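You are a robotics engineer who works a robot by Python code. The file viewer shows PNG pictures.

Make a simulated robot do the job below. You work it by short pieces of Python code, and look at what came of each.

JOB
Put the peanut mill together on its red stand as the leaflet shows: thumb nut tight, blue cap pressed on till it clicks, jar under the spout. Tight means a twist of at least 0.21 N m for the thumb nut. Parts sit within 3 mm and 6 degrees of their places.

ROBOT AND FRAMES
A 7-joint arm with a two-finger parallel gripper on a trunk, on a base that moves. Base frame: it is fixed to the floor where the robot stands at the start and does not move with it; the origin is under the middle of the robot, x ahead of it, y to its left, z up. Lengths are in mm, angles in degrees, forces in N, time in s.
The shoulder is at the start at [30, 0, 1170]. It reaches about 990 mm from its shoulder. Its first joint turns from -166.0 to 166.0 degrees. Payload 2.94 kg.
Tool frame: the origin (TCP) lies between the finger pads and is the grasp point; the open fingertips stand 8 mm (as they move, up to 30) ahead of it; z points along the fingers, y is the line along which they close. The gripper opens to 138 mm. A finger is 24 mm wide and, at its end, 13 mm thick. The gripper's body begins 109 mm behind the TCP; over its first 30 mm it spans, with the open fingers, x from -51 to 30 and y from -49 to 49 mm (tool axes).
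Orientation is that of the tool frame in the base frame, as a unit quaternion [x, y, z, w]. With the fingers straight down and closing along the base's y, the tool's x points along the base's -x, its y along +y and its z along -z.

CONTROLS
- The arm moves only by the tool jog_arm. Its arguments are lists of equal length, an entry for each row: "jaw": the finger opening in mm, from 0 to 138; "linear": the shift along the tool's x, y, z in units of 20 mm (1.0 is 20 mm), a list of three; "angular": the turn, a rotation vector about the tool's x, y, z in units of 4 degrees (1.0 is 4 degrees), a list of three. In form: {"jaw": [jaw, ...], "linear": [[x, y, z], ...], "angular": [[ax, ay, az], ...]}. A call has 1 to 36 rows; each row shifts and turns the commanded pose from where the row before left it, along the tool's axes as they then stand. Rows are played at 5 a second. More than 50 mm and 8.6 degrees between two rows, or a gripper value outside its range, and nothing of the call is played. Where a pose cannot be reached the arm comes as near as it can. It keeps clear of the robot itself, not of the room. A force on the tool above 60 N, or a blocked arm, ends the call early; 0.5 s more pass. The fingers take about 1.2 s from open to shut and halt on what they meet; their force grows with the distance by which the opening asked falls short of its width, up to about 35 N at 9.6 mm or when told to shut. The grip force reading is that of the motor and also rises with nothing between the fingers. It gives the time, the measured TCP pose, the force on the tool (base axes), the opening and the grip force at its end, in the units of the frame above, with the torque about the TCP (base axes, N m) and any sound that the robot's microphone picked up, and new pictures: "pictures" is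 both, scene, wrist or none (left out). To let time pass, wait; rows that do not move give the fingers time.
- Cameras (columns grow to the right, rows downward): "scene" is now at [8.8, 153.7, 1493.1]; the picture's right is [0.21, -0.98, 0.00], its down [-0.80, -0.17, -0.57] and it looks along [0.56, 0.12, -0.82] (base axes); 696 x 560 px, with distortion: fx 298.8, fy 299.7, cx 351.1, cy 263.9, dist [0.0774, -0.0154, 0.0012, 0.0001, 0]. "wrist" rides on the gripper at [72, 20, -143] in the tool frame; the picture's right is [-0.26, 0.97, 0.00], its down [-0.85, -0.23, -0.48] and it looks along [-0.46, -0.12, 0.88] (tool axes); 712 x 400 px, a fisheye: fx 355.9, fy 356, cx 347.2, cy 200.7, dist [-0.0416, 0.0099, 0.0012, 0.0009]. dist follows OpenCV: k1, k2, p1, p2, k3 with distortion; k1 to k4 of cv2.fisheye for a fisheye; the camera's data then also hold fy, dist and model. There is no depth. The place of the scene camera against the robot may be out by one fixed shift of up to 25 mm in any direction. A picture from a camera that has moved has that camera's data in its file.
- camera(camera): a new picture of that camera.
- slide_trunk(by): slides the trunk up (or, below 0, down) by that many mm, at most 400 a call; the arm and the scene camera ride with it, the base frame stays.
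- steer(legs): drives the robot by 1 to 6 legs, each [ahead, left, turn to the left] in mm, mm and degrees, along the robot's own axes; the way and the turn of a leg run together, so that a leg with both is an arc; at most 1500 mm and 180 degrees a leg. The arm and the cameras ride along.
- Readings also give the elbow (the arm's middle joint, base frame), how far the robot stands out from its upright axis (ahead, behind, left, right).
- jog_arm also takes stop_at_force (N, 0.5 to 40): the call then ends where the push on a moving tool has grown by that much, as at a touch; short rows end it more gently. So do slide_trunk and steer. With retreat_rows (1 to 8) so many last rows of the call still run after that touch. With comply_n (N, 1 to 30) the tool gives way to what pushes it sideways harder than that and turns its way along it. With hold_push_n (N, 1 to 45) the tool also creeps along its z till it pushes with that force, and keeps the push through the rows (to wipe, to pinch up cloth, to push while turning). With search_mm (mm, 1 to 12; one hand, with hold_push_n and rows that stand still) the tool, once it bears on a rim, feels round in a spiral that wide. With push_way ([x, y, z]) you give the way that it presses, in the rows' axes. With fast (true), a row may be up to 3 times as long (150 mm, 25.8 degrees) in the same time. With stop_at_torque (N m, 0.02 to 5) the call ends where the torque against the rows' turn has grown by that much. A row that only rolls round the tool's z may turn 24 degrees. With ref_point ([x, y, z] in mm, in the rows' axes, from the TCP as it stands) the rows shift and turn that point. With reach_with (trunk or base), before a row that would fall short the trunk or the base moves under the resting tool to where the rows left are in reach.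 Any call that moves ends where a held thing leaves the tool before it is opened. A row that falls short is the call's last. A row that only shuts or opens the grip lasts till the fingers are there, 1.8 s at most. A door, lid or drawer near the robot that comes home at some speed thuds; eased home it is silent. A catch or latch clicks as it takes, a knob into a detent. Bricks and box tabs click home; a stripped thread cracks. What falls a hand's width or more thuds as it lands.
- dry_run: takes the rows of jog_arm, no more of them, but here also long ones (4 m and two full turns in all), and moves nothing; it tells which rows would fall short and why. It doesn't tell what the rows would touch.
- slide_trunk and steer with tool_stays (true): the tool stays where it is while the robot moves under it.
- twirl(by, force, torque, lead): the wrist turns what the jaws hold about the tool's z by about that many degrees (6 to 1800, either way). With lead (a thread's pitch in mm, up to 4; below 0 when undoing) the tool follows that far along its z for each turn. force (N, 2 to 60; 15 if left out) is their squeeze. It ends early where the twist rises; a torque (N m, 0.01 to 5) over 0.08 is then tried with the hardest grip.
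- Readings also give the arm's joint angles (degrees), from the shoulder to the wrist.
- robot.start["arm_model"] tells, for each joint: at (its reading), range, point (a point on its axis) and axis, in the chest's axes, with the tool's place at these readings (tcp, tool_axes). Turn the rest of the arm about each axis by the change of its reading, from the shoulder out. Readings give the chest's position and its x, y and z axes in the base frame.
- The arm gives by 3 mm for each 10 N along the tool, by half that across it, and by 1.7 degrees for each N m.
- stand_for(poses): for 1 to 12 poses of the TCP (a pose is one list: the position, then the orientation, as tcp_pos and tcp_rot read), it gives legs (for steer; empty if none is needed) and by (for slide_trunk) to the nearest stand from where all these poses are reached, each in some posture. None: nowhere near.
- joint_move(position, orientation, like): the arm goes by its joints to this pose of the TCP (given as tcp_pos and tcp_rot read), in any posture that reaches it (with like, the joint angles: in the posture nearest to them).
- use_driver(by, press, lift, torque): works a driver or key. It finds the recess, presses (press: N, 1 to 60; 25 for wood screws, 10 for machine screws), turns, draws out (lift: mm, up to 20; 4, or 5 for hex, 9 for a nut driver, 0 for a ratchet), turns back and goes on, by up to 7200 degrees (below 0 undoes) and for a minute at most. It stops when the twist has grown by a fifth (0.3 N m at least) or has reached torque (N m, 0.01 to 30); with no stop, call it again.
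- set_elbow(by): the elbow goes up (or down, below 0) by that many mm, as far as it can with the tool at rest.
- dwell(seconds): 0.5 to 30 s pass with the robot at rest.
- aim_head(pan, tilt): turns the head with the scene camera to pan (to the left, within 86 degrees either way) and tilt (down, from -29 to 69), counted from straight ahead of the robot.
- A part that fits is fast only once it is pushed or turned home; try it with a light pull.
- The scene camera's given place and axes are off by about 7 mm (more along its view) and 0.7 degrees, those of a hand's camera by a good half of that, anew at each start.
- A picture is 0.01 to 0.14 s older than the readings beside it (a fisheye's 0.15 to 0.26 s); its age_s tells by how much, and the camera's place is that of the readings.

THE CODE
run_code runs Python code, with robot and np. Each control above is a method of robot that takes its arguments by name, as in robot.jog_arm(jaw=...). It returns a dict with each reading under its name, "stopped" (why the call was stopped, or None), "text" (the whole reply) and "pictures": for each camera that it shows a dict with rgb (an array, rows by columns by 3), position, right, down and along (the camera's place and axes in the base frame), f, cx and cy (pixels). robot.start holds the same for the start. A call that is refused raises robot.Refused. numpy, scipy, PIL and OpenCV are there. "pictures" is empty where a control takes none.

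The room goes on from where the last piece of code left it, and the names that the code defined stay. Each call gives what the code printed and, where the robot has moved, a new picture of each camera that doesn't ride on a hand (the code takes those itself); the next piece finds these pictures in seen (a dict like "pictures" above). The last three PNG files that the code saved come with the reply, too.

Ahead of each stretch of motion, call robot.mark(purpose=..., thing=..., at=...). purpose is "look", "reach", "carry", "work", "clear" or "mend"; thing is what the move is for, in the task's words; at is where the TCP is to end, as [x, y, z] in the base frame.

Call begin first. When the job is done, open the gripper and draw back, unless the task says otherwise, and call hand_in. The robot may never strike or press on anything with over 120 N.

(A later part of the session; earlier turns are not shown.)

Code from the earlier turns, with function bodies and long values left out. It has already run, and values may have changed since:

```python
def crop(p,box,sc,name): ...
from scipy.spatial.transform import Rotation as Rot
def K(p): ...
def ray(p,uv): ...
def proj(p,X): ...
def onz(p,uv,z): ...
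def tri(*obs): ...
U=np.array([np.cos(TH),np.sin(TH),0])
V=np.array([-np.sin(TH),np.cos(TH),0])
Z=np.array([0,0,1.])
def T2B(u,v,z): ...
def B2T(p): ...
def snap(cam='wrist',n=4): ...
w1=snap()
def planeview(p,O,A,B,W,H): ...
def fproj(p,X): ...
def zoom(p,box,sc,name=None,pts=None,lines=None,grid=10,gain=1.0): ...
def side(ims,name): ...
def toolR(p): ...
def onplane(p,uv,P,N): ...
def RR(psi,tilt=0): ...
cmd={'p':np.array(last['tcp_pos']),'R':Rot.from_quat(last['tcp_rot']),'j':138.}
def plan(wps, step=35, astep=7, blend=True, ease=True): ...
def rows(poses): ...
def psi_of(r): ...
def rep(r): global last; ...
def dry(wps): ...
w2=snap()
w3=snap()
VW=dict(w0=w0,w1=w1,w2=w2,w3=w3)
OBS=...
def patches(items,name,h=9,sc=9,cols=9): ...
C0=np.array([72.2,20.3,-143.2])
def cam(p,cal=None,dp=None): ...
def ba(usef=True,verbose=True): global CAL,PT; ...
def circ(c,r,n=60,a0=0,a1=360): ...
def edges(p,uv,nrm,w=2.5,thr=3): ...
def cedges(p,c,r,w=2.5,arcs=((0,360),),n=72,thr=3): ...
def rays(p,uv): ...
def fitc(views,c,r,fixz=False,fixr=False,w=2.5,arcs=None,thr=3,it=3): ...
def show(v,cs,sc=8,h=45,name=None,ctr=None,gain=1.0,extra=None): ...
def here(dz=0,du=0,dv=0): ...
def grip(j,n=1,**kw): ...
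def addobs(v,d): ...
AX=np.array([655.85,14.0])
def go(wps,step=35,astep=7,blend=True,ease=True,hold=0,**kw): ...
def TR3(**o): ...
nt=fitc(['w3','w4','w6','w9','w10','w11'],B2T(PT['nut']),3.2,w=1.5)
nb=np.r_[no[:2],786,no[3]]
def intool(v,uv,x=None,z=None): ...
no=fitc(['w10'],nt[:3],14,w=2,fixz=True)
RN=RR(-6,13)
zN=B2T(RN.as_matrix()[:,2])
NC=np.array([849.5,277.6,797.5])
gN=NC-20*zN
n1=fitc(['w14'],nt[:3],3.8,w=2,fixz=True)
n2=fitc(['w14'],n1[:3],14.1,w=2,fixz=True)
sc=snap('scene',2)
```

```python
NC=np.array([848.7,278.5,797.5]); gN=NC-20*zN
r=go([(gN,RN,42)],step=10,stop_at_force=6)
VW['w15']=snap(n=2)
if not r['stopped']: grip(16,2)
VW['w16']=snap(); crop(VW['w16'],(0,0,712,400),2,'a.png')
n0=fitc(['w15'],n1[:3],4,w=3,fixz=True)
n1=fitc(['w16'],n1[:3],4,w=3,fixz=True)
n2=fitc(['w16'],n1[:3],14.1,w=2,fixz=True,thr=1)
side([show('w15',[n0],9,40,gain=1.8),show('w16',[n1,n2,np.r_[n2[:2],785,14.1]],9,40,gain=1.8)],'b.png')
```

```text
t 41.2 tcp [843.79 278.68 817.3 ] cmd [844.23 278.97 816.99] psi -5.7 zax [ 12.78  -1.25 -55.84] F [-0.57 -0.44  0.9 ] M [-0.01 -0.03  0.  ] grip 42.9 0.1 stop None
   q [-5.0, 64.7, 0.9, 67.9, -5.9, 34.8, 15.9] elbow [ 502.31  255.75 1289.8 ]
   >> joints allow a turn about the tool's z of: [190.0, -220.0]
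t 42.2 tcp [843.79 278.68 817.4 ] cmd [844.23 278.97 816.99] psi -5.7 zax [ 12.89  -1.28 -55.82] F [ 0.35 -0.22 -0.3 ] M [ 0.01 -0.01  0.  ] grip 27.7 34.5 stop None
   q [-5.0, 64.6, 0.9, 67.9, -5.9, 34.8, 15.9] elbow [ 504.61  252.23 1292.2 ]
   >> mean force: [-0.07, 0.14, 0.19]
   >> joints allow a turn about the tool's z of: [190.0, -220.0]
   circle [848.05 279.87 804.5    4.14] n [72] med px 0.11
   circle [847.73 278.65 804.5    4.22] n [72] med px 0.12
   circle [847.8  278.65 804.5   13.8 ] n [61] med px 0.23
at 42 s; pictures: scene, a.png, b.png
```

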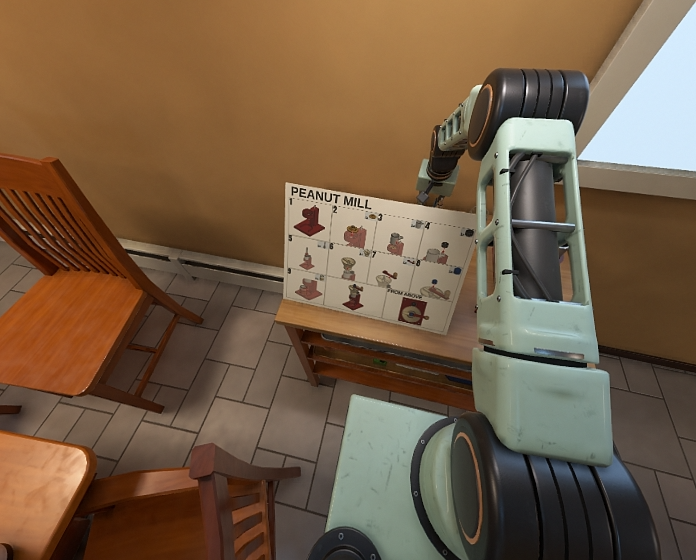

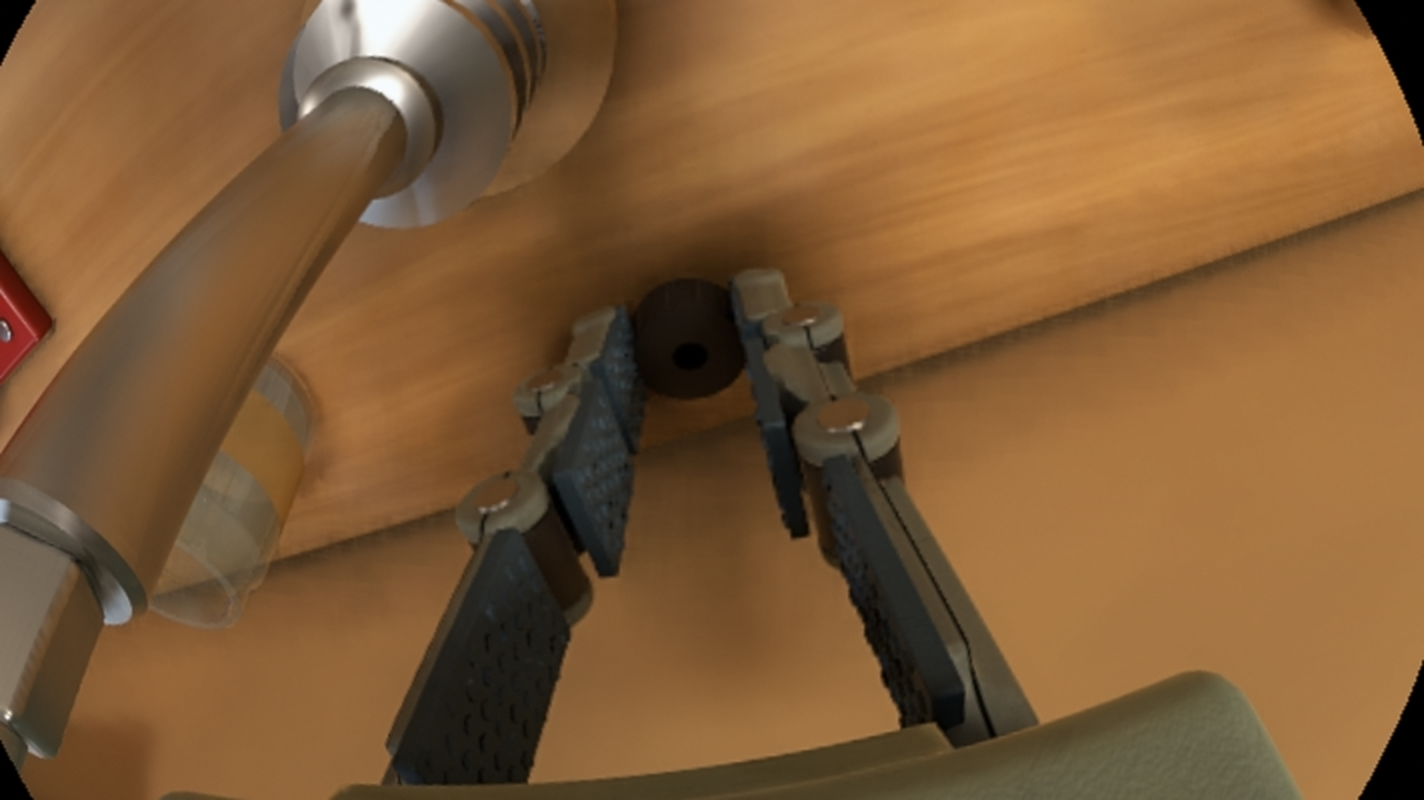

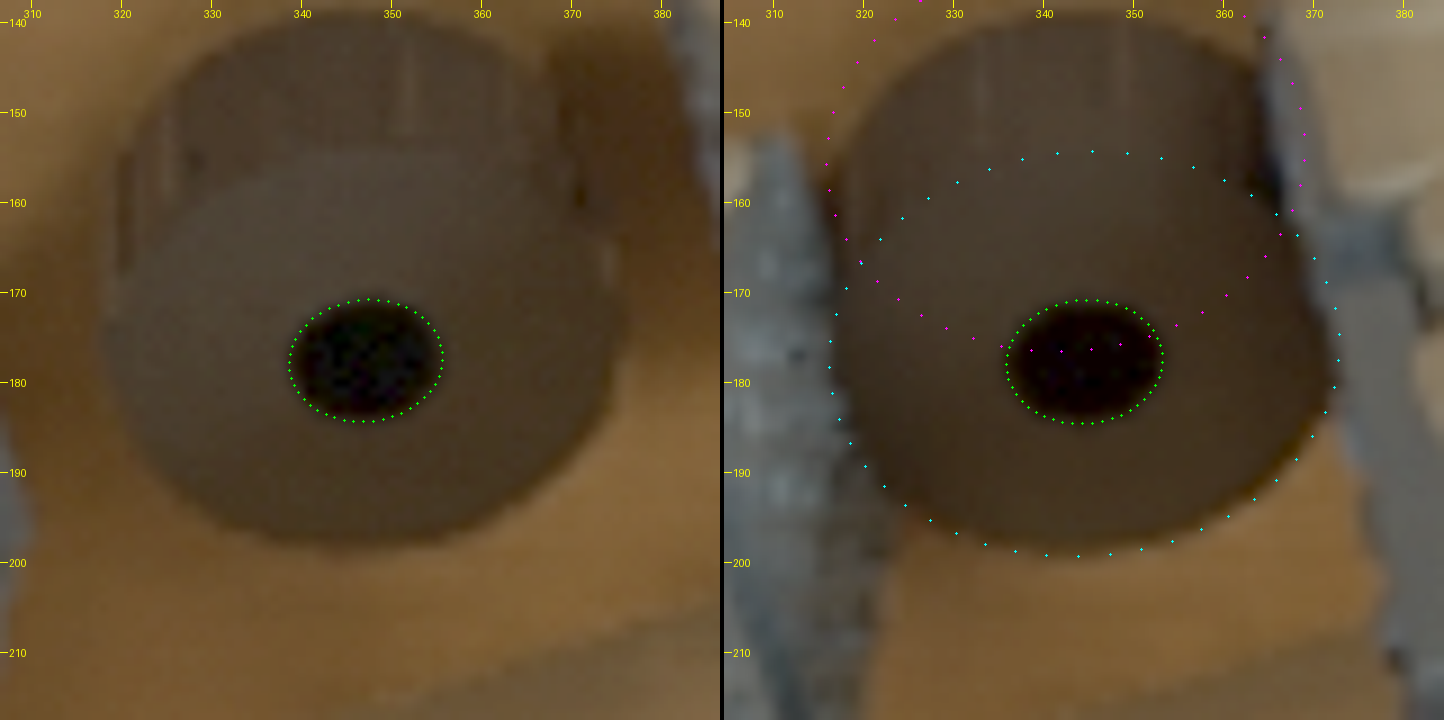

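```python
c=cam('w16'); NT=c['Rt'].inv().apply(T2B(847.75,278.65,804.5)-c['t']); print('nut top in tool',NT)
ST=np.array([726.0,13.8,938.0])
def nutpose(psi,ztop,du=0,dv=0):
    R=RR(psi,13); return np.array([ST[0]+du,ST[1]+dv,ztop])-B2T(R.apply(NT)),R
p,R=nutpose(80,982)
robot.mark(purpose='carry',thing='thumb nut',at=T2B(*nutpose(80,955)[0]).tolist())
go([(gN-215*zN,RN,16),(p+[5,30,40],RR(70,13),16),(p,R,16)],hold=1)
VW['w17']=snap(); crop(VW['w17'],(0,0,712,400),2,'a.png')
c=cam('w17'); q=B2T(c['t']+c['Rt'].apply(NT)); print(q)
n1=fitc(['w17'],q,4.2,w=3,fixz=True)
s_=fitc(['w17'],ST,3,w=2.5,fixz=True)
bi=fitc(['w17'],np.r_[AX,967],23.7,w=2.5)
show('w17',[n1,s_,np.r_[ST[:2],922.5,13],bi],7,70,'b.png',gain=1.5,ctr=(360,150))
```

```text
nut top in tool [-0.92  0.36 13.46]
t 47.0 tcp [725.86   9.16 994.4 ] cmd [725.67   9.87 994.9 ] psi 79.9 zax [  2.37  12.77 -55.81] F [ 0.22 -0.29 -0.7 ] M [-0.01  0.    0.04] grip 27.7 34.8 stop None
   q [41.6, 49.9, 26.8, 70.1, -8.1, 66.3, -99.3] elbow [ 399.27   39.58 1380.5 ]
   >> joints allow a turn about the tool's z of: [300.0, -90.0]
[726.21  13.11 981.5 ]
   circle [726.17  13.1  981.5    4.07] n [72] med px 0.12
   circle [726.33  13.76 938.     3.89] n [63] med px 0.51
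   circle [560.66 305.43 524.87  97.39] n [58] med px 0.34
at 47 s; pictures: scene, a.png, b.png
```

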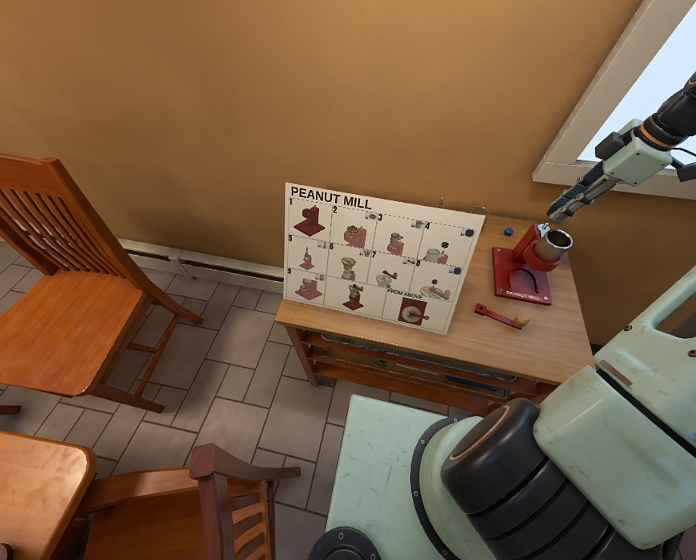

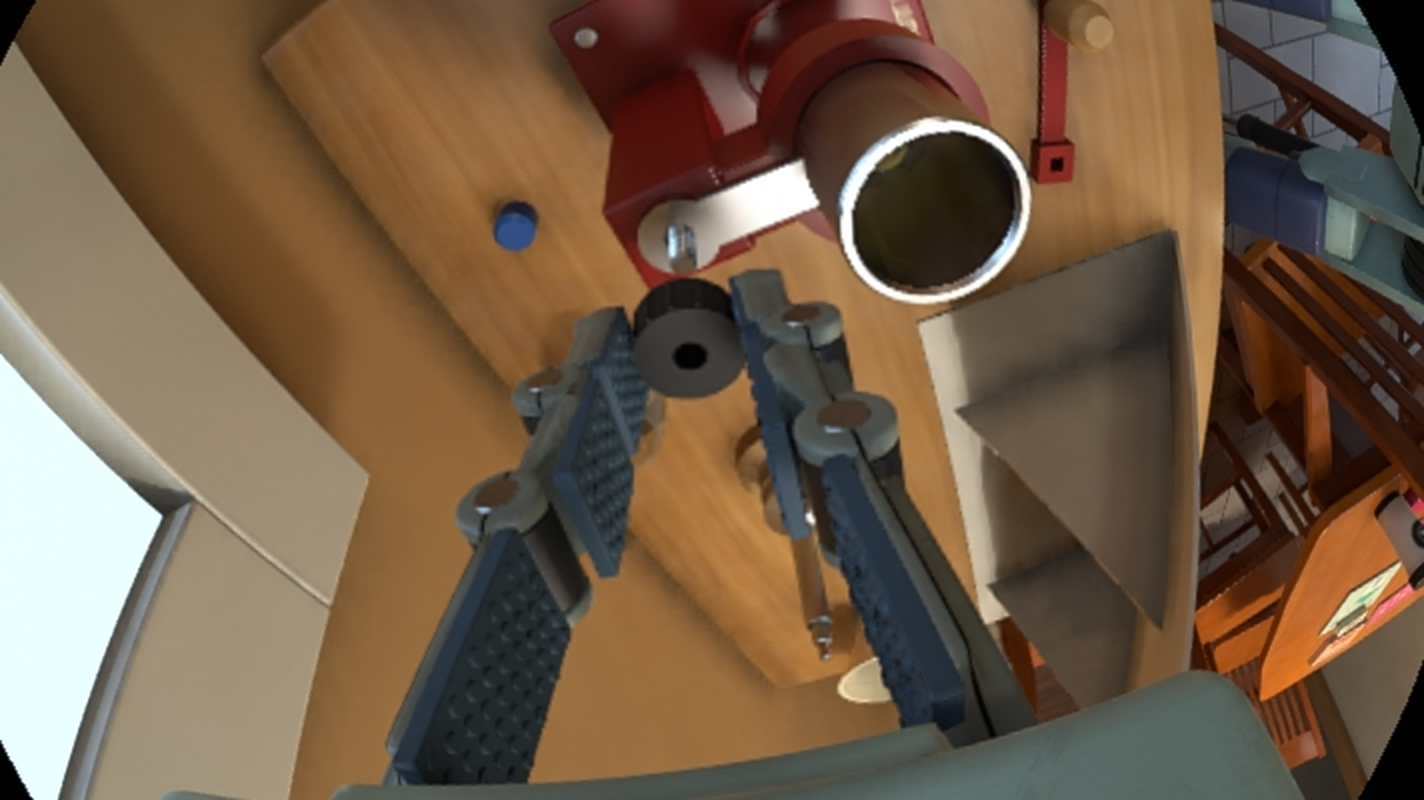

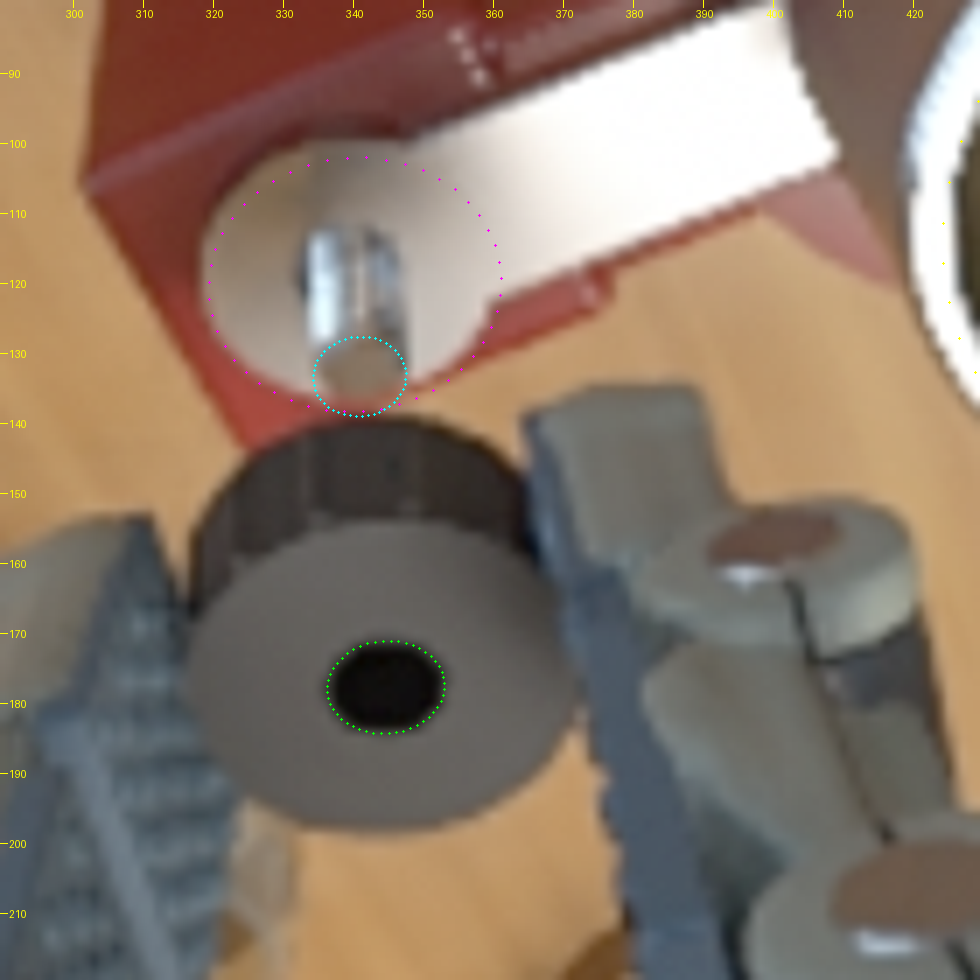

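```python
addobs('w17',dict(scrFR=(292.7,18.5),crank=(528,81.7),lbase=(458.3,160.8),gus1=(477.3,205),stud=(341,132.7),win=(184.3,238),aug=(412.5,328),gus2=(493.5,292.5)))
addobs('w13',dict(stud=(375.7,263),scrNR=(274,69)))
addobs('w14',dict(scrFL=(46.7,135.7),nut=(346,140.7),aug=(140.2,193.7)))
OBS['crank']['w10']=(24.7,91.1); OBS['stud'].pop('w10')
addobs('w11',dict(scrFL=(72.3,288),lbase=(72.5,147.8),gus1=(126.5,75.5),nut=(286.7,309.7),hop=(597.3,52.7)))
for k in ('scrNL','lbase','nut'): OBS[k]['w13']=tuple(fproj(cam('w13'),PT[k])[0].round(1))
print({k:OBS[k]['w13'] for k in ('scrNL','lbase','nut')})
patches([(k+' '+v,VW[v],uv) for k in OBS for v,uv in OBS[k].items() if v in('w11','w13','w14','w17')],'a.png',h=14,sc=7,cols=7)
```

```text
{'scrNL': (np.float64(388.7), np.float64(37.8)), 'lbase': (np.float64(523.4), np.float64(55.5)), 'nut': (np.float64(592.4), np.float64(214.9))}
at 47 s; pictures: a.png
```

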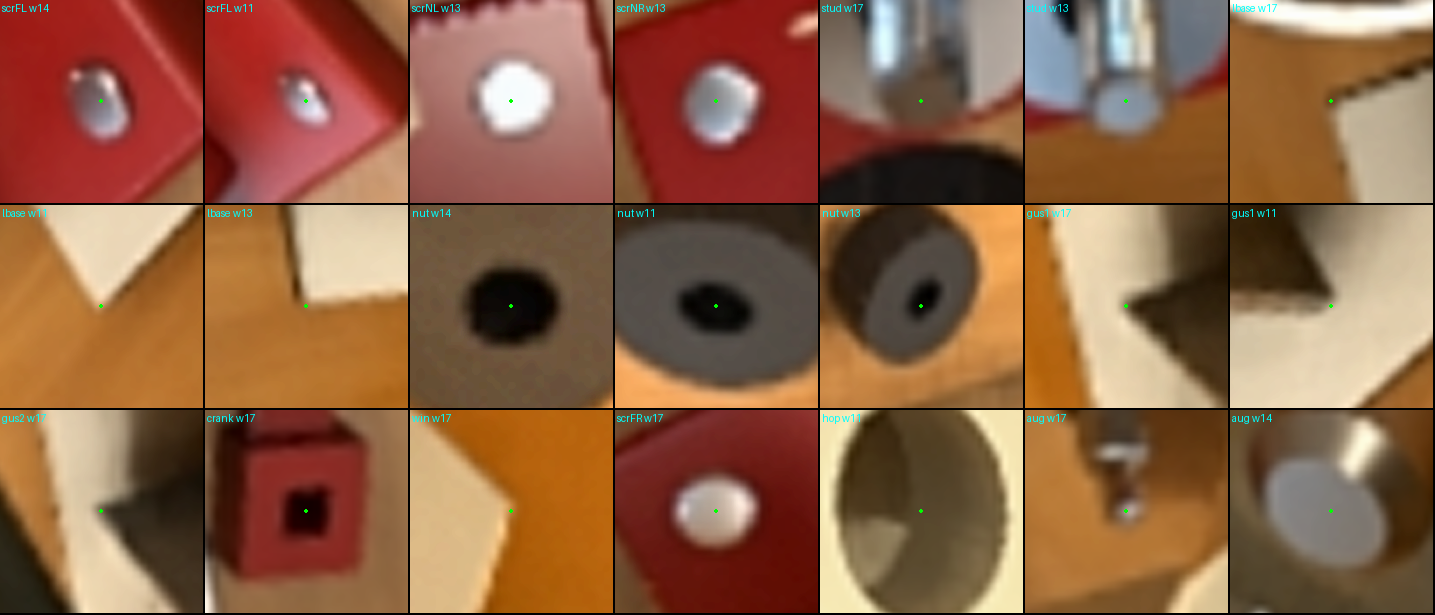

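```python
addobs('w13',dict(stud=(375.8,263.5),scrNR=(274.8,69.2),scrNL=(389.1,37.3),lbase=(523,55.3),nut=(592.8,214)))
addobs('w17',dict(stud=(341,132.3),aug=(412.6,328.8)));addobs('w14',dict(aug=(139.5,194)));addobs('w11',dict(gus1=(127,75),hop=(597.3,52.5)))
addobs('w6',dict(aug=(645.5,187)))
ba()
c=cam('w17'); q=B2T(c['t']+c['Rt'].apply(NT)); print(q,B2T(c['t']))
n1=fitc(['w17'],q,4.2,w=3,fixz=True)
lg=fitc(['w13','w17'],(726.3,13,922.5),13.2,w=2,arcs={'w13':((-120,120),),'w17':((-120,40),)})
```

```text
cal [-3.09  0.38  3.33 -0.36  0.1   0.14  0.14  0.58 -0.18] sd [0.51 0.31 1.95 0.13 0.15 0.07 0.15 0.86 0.68]
w0 dp [ 1.54  0.39 -0.51  0.12  0.08 -0.03] rms 0.28 []
w1 dp [-0.05  0.88 -0.23 -0.03 -0.04  0.17] rms 0.27 []
w2 dp [-0.48 -0.49  0.68 -0.01  0.09 -0.04] rms 0.25 []
w3 dp [-0.11  0.16 -0.59 -0.02  0.03 -0.  ] rms 0.27 []
w4 dp [-0.59 -0.31 -0.28 -0.07 -0.01  0.06] rms 0.16 []
w6 dp [ 0.06  0.08 -0.23 -0.02  0.01 -0.  ] rms 0.25 []
w9 dp [ 0.58 -0.11 -0.06 -0.06 -0.12 -0.05] rms 0.22 []
w10 dp [-0.17  0.49  0.55 -0.02  0.04 -0.04] rms 0.13 []
w11 dp [ 0.3  -0.2   0.24  0.01 -0.02 -0.01] rms 0.20 []
w13 dp [ 0.3  -0.42  0.2   0.05 -0.01 -0.05] rms 0.21 []
w14 dp [ 0.16 -0.15  0.06 -0.02 -0.03 -0.  ] rms 0.06 []
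w17 dp [-0.11  0.22 -0.13  0.07  0.03  0.03] rms 0.33 []
fing w1 138.1 140.7 7.3 [ 0.06 -0.53 -0.06 -0.36 -0.5  -0.42  0.98  1.21]
fing w2 50.0 51.2 27.2 [-0.67 -0.14  0.03 -0.2  -0.42  0.31]
fing w3 36.6 37.9 28.5 [-0.67  0.05 -0.07 -0.25 -0.61  0.16]
{'scrFL': [742.4, 66.0, 794.6], 'scrNL': [608.3, 65.9, 793.8], 'scrNR': [608.6, -38.1, 794.4], 'stud': [726.1, 14.2, 935.4], 'disc': [715.5, 157.6, 784.5], 'lbase': [648.4, 195.3, 784.0], 'cap': [826.1, 31.3, 791.9], 'nut': [849.8, 278.0, 800.2], 'ltopR': [608.4, 195.0, 1045.9], 'ltopL': [617.0, 616.6, 1044.6], 'lbotR': [457.4, 199.3, 788.8], 'tNR': [408.9, -125.2, 776.1], 'colFL': [744.8, 30.1, 912.3], 'colNL': [708.6, 29.9, 912.0], 'gus1': [640.0, 279.4, 783.5], 'gus2': [645.3, 529.3, 786.5], 'crank': [544.6, 117.8, 793.0], 'win': [866.3, 33.8, 942.7], 'lug': [826.6, 364.2, 802.3], 'scrFR': [741.7, -37.8, 796.7], 'hop': [749.4, 519.1, 852.2], 'aug': [759.2, 259.6, 941.6]}
[726.17  13.37 981.38] [725.82   9.41 994.27]
   circle [725.52  12.16 981.38   3.98] n [72] med px 0.12
   circle [725.73  13.12 920.45  13.2 ] n [42, 32] med px 0.12
at 47 s; pictures: none, as the robot has not moved
```

```python
n1=fitc(['w16'],(848,278.6,800.7),4.1,w=3,fixz=True)
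c=cam('w16'); NT=c['Rt'].inv().apply(T2B(*n1[:3])-c['t']); print('nut top in tool',NT)
c=cam('w17'); q=B2T(c['t']+c['Rt'].apply(NT)); n1=fitc(['w17'],q,4.2,w=3,fixz=True)
ST=B2T(PT['stud']); d=ST[:2]-n1[:2]; print('shift',d)
d=np.clip(d,-1.2,1.2)
p=np.array(here(-18,d[0],d[1]))
go([(p,cmd['R'],16)],step=8)
r=go([(p+[0,0,-24],cmd['R'],16)],step=1.5,ease=False,stop_at_force=4)
VW['w18']=snap(); c=cam('w18'); q=B2T(c['t']+c['Rt'].apply(NT)); print('nut top',q)
n1=fitc(['w18'],q,4.2,w=3,fixz=True)
show('w18',[n1],7,70,'b.png',gain=1.5,ctr=(360,160))
```

```text
circle [849.31 278.31 800.7    4.24] n [72] med px 0.11
nut top in tool [-1.61  0.18 17.52]
   circle [726.59  14.91 977.58   4.09] n [72] med px 0.11
shift [-0.48 -0.71]
t 48.1 tcp [725.85   8.85 975.8 ] cmd [725.19   9.16 976.9 ] psi 79.9 zax [  2.33  12.62 -55.84] F [ 0.1   0.28 -1.1 ] M [0.01 0.01 0.02] grip 27.7 34.5 stop None
   q [42.3, 51.5, 27.9, 70.8, -9.7, 64.5, -98.6] elbow [ 398.73   33.95 1371.2 ]
   >> joints allow a turn about the tool's z of: [300.0, -90.0]
t 50.1 tcp [725.28   8.09 969.8 ] cmd [725.19   9.16 969.2 ] psi 79.9 zax [  2.33  12.62 -55.84] F [ 0.25 -0.51  0.1 ] M [-0.05  0.02 -0.03] grip 27.7 35.1 stop stopped in row 8: the force on the tool changed by as much as was asked; the commanded pose now lies on the row's line, as far along as the tool got
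   q [42.3, 51.9, 27.7, 71.1, -9.8, 63.8, -98.7] elbow [ 398.75   30.25 1366.8 ]
   >> joints allow a turn about the tool's z of: [300.0, -90.0]
   >> stopped in row 8: the force on the tool changed by as much as was asked; the commanded pose now lies on the row's line, as far along as the tool got
nut top [726.1   13.53 953.09]
   circle [726.05  13.54 953.09   4.1 ] n [72] med px 0.11
at 50 s; pictures: scene, b.png
```

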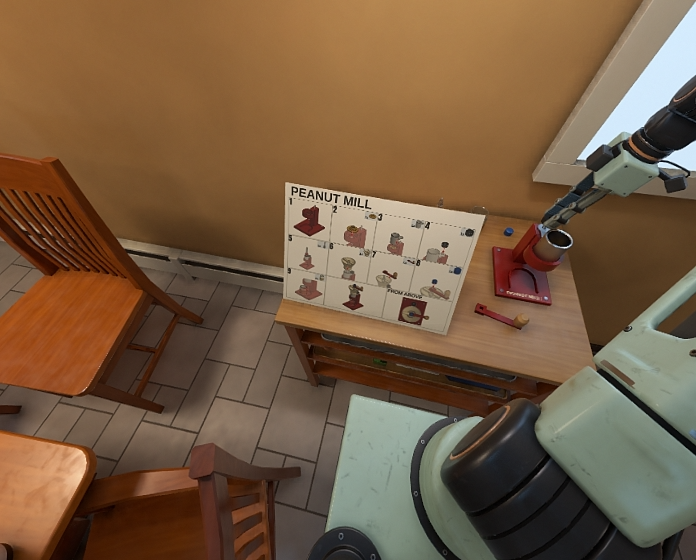

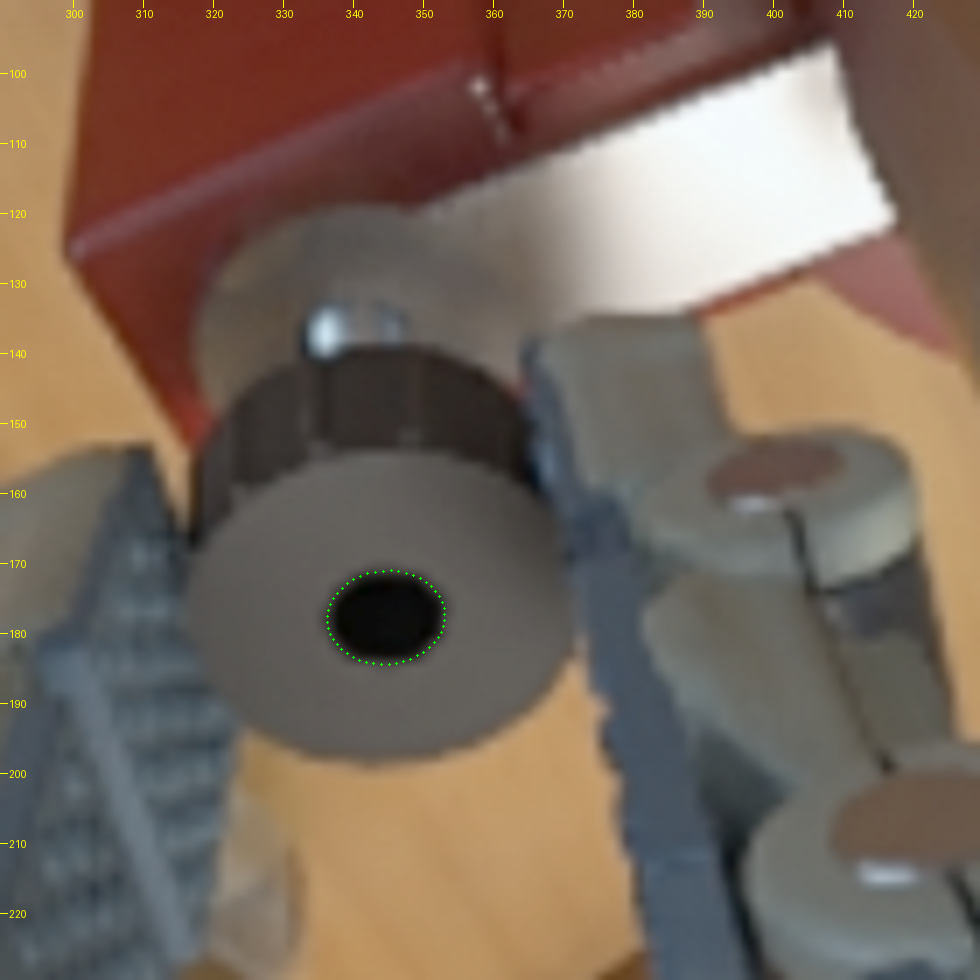

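```python
def cone(dpsi,step=7.5,dz=0):
    C=cmd['p']+cmd['R'].apply(NT); n=int(np.ceil(abs(dpsi)/step))+1; w=np.ones(n); w[0]=w[-1]=.5; out=[]
    for f in np.cumsum(w)/w.sum():
        R=Rot.from_euler('z',dpsi*f,degrees=True)*cmd['R']; out.append((C+Z*dz*f-R.apply(NT),R,cmd['j']))
    return out
ps=[(cmd['p'],cmd['R'],16)]*2+cone(-180)
print(robot.dry_run(**rows(ps))['text'])
robot.mark(purpose='work',thing='thumb nut',at=ps[-1][0].tolist())
r=robot.jog_arm(**rows(ps),hold_push_n=5,push_way=cmd['R'].inv().apply(-Z).tolist(),stop_at_torque=0.25)
cmd.update(p=np.array(r['tcp_pos']),R=Rot.from_quat(r['tcp_rot'])); rep(r)
VW['w19']=snap(); c=cam('w19'); q=B2T(c['t']+c['Rt'].apply(NT)); print('nut top',q)
n1=fitc(['w19'],q,4.2,w=3,fixz=True)
show('w19',[n1],7,70,'b.png',gain=1.5,ctr=(345,160))
```

```text
every row is in reach
t 55.9 tcp [727.99  19.84 960.7 ] cmd [727.99  19.84 960.7 ] psi -100.0 zax [ -2.23 -12.97 -55.77] F [ 0.28 -1.04  5.4 ] M [-0.05  0.1   0.02] grip 26.0 30.9 stop None
   q [-6.1, 50.6, -33.3, 78.8, 14.6, 55.0, 75.8] elbow [ 462.1   236.43 1379.  ]
   >> joints allow a turn about the tool's z of: [120.0, -290.0]
nut top [727.21  14.3  944.02]
   circle [727.53  15.83 944.02   4.2 ] n [72] med px 0.12
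at 56 s; pictures: scene, b.png
```

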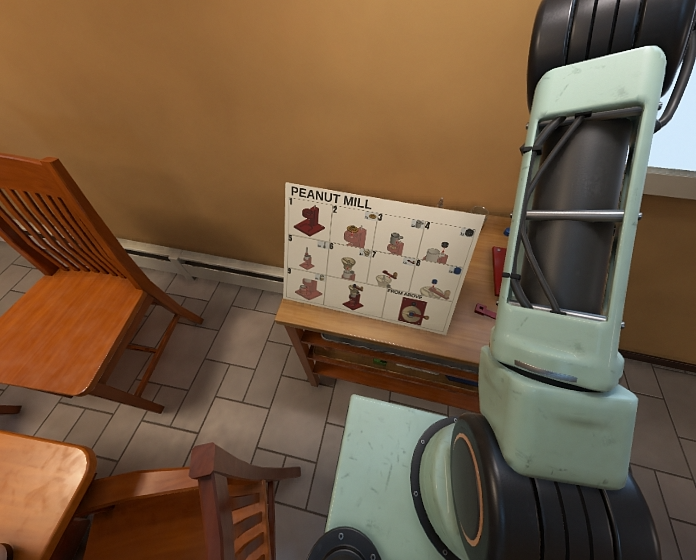

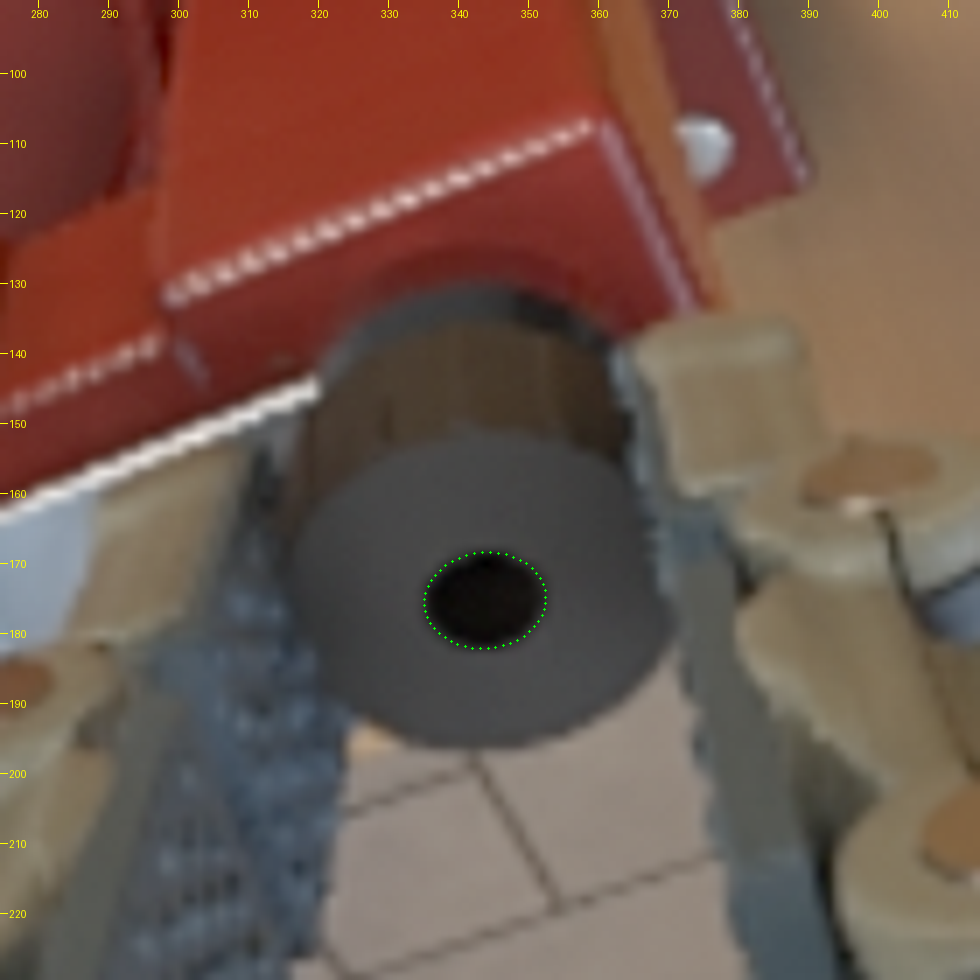

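```python
pp=ps[-1][0].copy(); pp[2]=959.3; cmd.update(p=pp,R=ps[-1][1]); print(B2T(pp))
grip(34)
go([((726.1,14.2,963),RR(-95),34)],ease=False,astep=6.5)
go([((726.1,14.2,963),RR(50),34)],astep=20)
VW['w20']=snap()
n1=fitc(['w20'],(726.1,14.2,943),4.2,w=3,fixz=True)
n2=fitc(['w19','w20'],n1[:3],4.2,w=3)
show('w20',[n1],6,85,'b.png',gain=1.5,ctr=(370,160))
```

```text
[726.76  20.08 959.3 ]
t 56.9 tcp [728.06  20.03 960.6 ] cmd [726.76  20.08 959.3 ] psi -99.9 zax [ -1.98 -12.95 -55.78] F [-0.19 -0.57  0.3 ] M [ 0.   -0.02  0.  ] grip 34.1 0.0 stop None
   q [-6.2, 50.5, -33.4, 78.8, 14.6, 55.0, 75.9] elbow [ 461.71  235.29 1376.6 ]
   >> mean force: [-0.14, -0.4, 0.24]
   >> joints allow a turn about the tool's z of: [120.0, -290.0]
t 58.0 tcp [727.87  13.55 960.6 ] cmd [726.1  14.2 963. ] psi -94.7 zax [  0.06  -0.1  -57.3 ] F [ 0.63 -0.64  0.7 ] M [-0.01 -0.02 -0.01] grip 34.1 0.0 stop None
   q [5.8, 49.1, -24.7, 75.8, 21.4, 59.5, 61.3] elbow [ 455.73  180.52 1382.7 ]
   >> joints allow a turn about the tool's z of: [130.0, -270.0]
t 60.2 tcp [726.7   13.21 959.9 ] cmd [726.1  14.2 963. ] psi 50.2 zax [  0.11   0.03 -57.3 ] F [ 0.31 -0.95  0.4 ] M [-0.03  0.01 -0.01] grip 34.1 0.1 stop None
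   q [25.5, 46.9, 8.0, 75.9, -6.9, 57.5, -66.3] elbow [ 423.94  103.12 1391.6 ]
   >> joints allow a turn about the tool's z of: [270.0, -130.0]
   circle [725.73  13.89 943.     4.17] n [61] med px 0.12
   circle [726.78  14.11 941.54   4.25] n [72, 60] med px 0.26
at 60 s; pictures: scene, b.png
```

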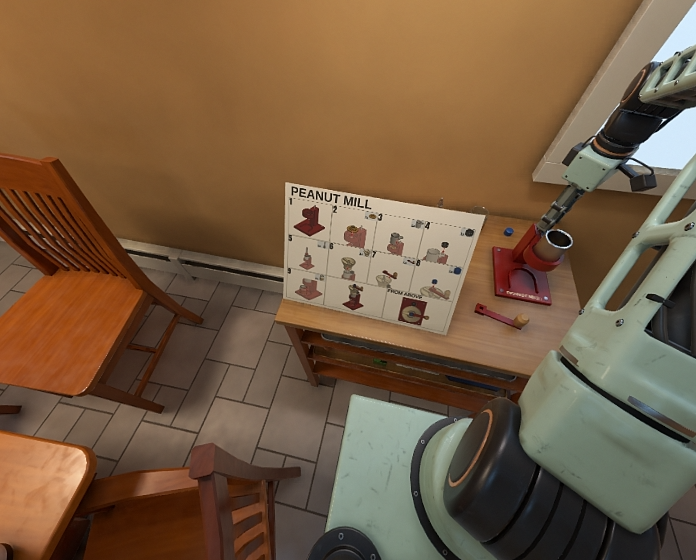

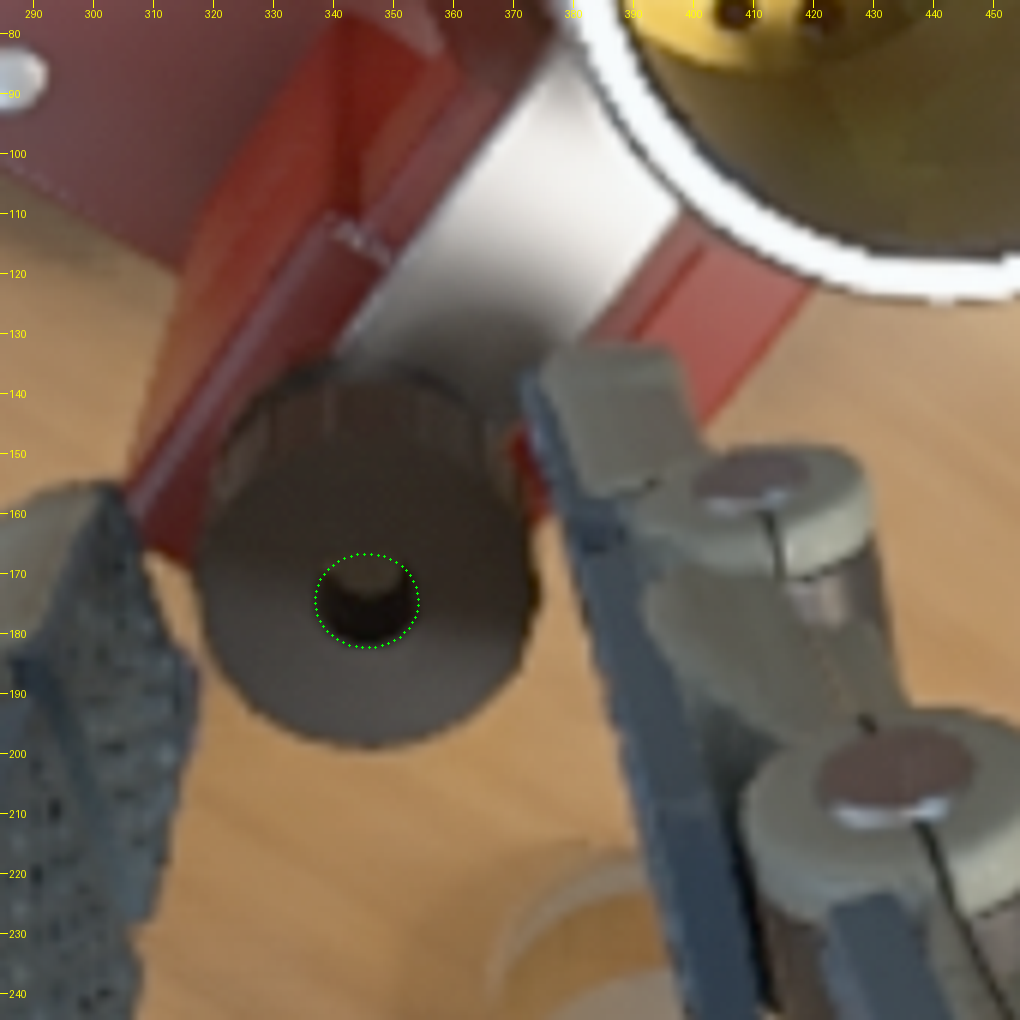

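```python
cmd.update(p=T2B(726.8,13.4,960.0))
go([((726.1,14.2,961.5),RR(50),34)],ease=False)
robot.mark(purpose='work',thing='thumb nut',at=T2B(726.1,14.2,958.5).tolist())
r=robot.twirl(by=1440,force=15,torque=0.3,lead=1.25)
cmd.update(p=np.array(r['tcp_pos']),R=Rot.from_quat(r['tcp_rot']),j=r['grip_width']); rep(r)
VW['w21']=snap()
n1=fitc(['w21'],(726.1,14.2,940),4.2,w=3,fixz=True)
show('w21',[n1],6,85,'b.png',gain=1.5,ctr=(350,160))
```

```text
t 60.8 tcp [726.17  15.08 962.8 ] cmd [726.1  14.2 961.5] psi 50.1 zax [  0.14  -0.08 -57.3 ] F [-1.1   0.48  0.2 ] M [-0.03  0.   -0.02] grip 34.1 0.1 stop None
   q [25.5, 46.5, 8.0, 76.4, -6.8, 57.4, -66.1] elbow [ 424.07  102.87 1393.  ]
   >> joints allow a turn about the tool's z of: [270.0, -130.0]
t 110.5 tcp [727.2   13.46 957.7 ] cmd [727.2   13.46 957.7 ] psi -156.1 zax [ -0.27   0.79 -57.29] F [-0.22 -0.03  0.3 ] M [-0.03 -0.03  0.  ] grip 41.8 0.1 stop the twist at the wrist rose to the torque asked for
   q [2.2, 51.4, -31.9, 75.3, 28.7, 61.6, 118.3] elbow [ 461.8   193.14 1372.2 ]
   >> mean force: [0.15, -0.07, -0.11]
   >> fingers rolled: 1308.0
   >> strokes: 9
   >> stopped: the twist at the wrist rose to the torque asked for
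   circle [728.04  13.97 940.     4.29] n [61] med px 0.12
at 110 s; pictures: scene, b.png
```

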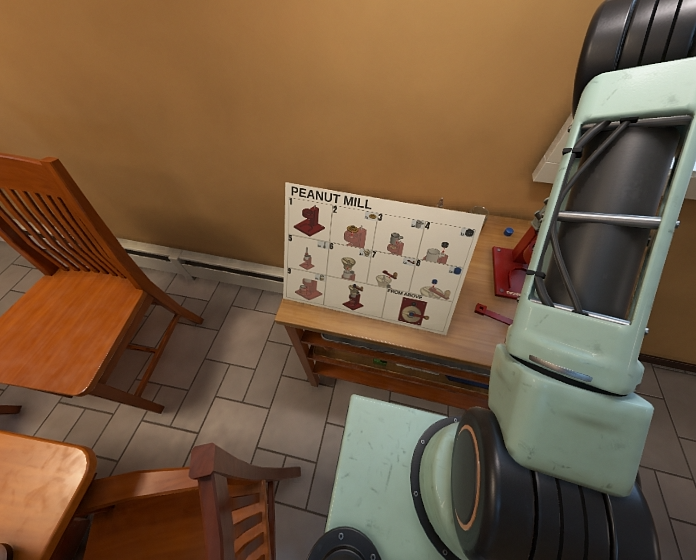

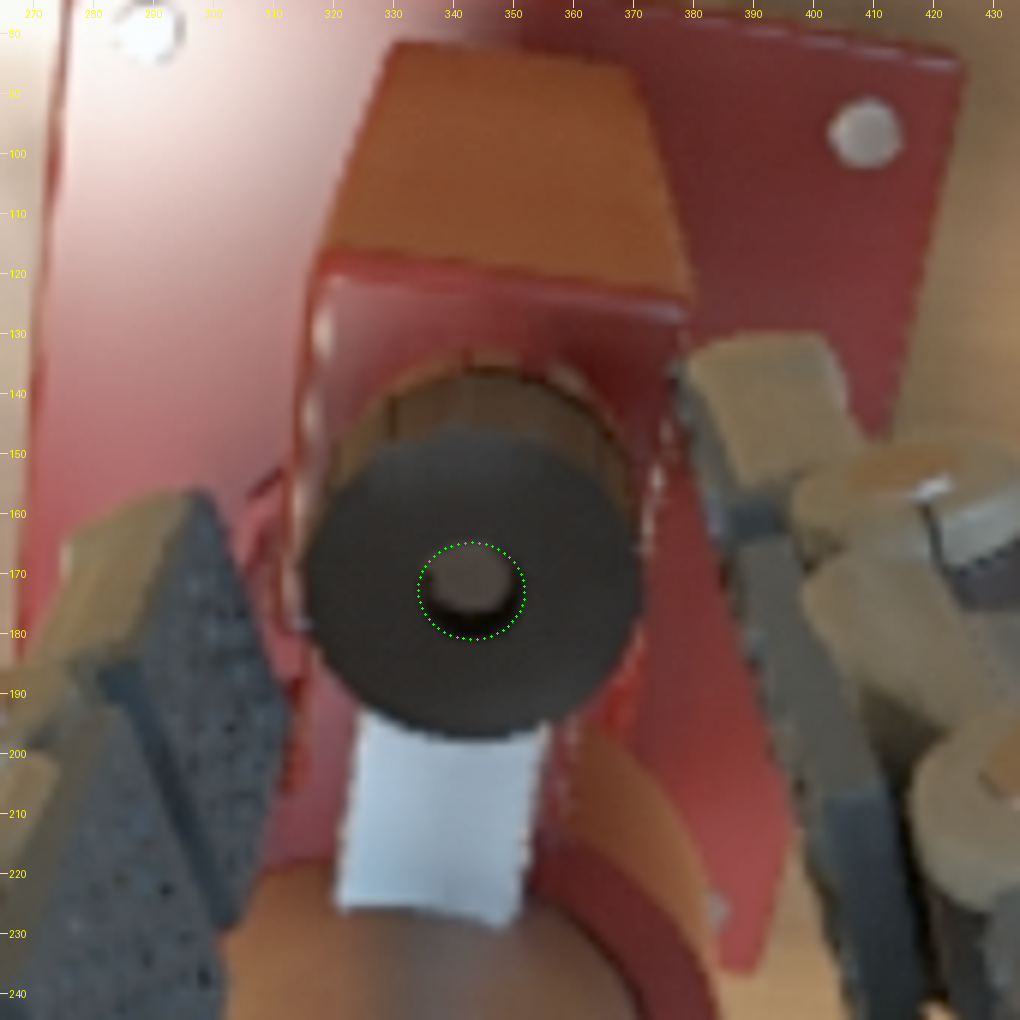

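```python
AG=B2T(PT['aug']); print(AG)
def sq(c,h,ang,n=10):
    a=np.radians(ang); e1=np.cos(a)*U+np.sin(a)*V; e2=-np.sin(a)*U+np.cos(a)*V; t=np.linspace(-1,1,n)[:,None]; C=T2B(*c)
    return np.concatenate([C+h*(e1+t*e2),C+h*(-e1+t*e2),C+h*(e2+t*e1),C+h*(-e2+t*e1)])
cs=[np.r_[AG,2],np.r_[AG[:2],914,8],np.r_[AG[:2],846,8]]
ex=[sq(np.r_[AG[:2],928],4,0),sq(np.r_[AG[:2],914],4,0)]
show('w14',cs,9,60,'a.png',ctr=(167,155),extra=ex)
side([show('w15',cs,4,100,ctr=(100,300),extra=ex),show('w11',cs,8,40,ctr=(125,360),extra=ex)],'b.png')
show('w6',cs+[np.r_[AG[:2],781,32],np.r_[AG[:2],793,32],np.r_[AG[:2],828,21]],8,65,'c.png',ctr=(595,145),extra=ex)
```

```text
[759.22 259.6  941.63]
at 110 s; pictures: a.png, b.png, c.png
```

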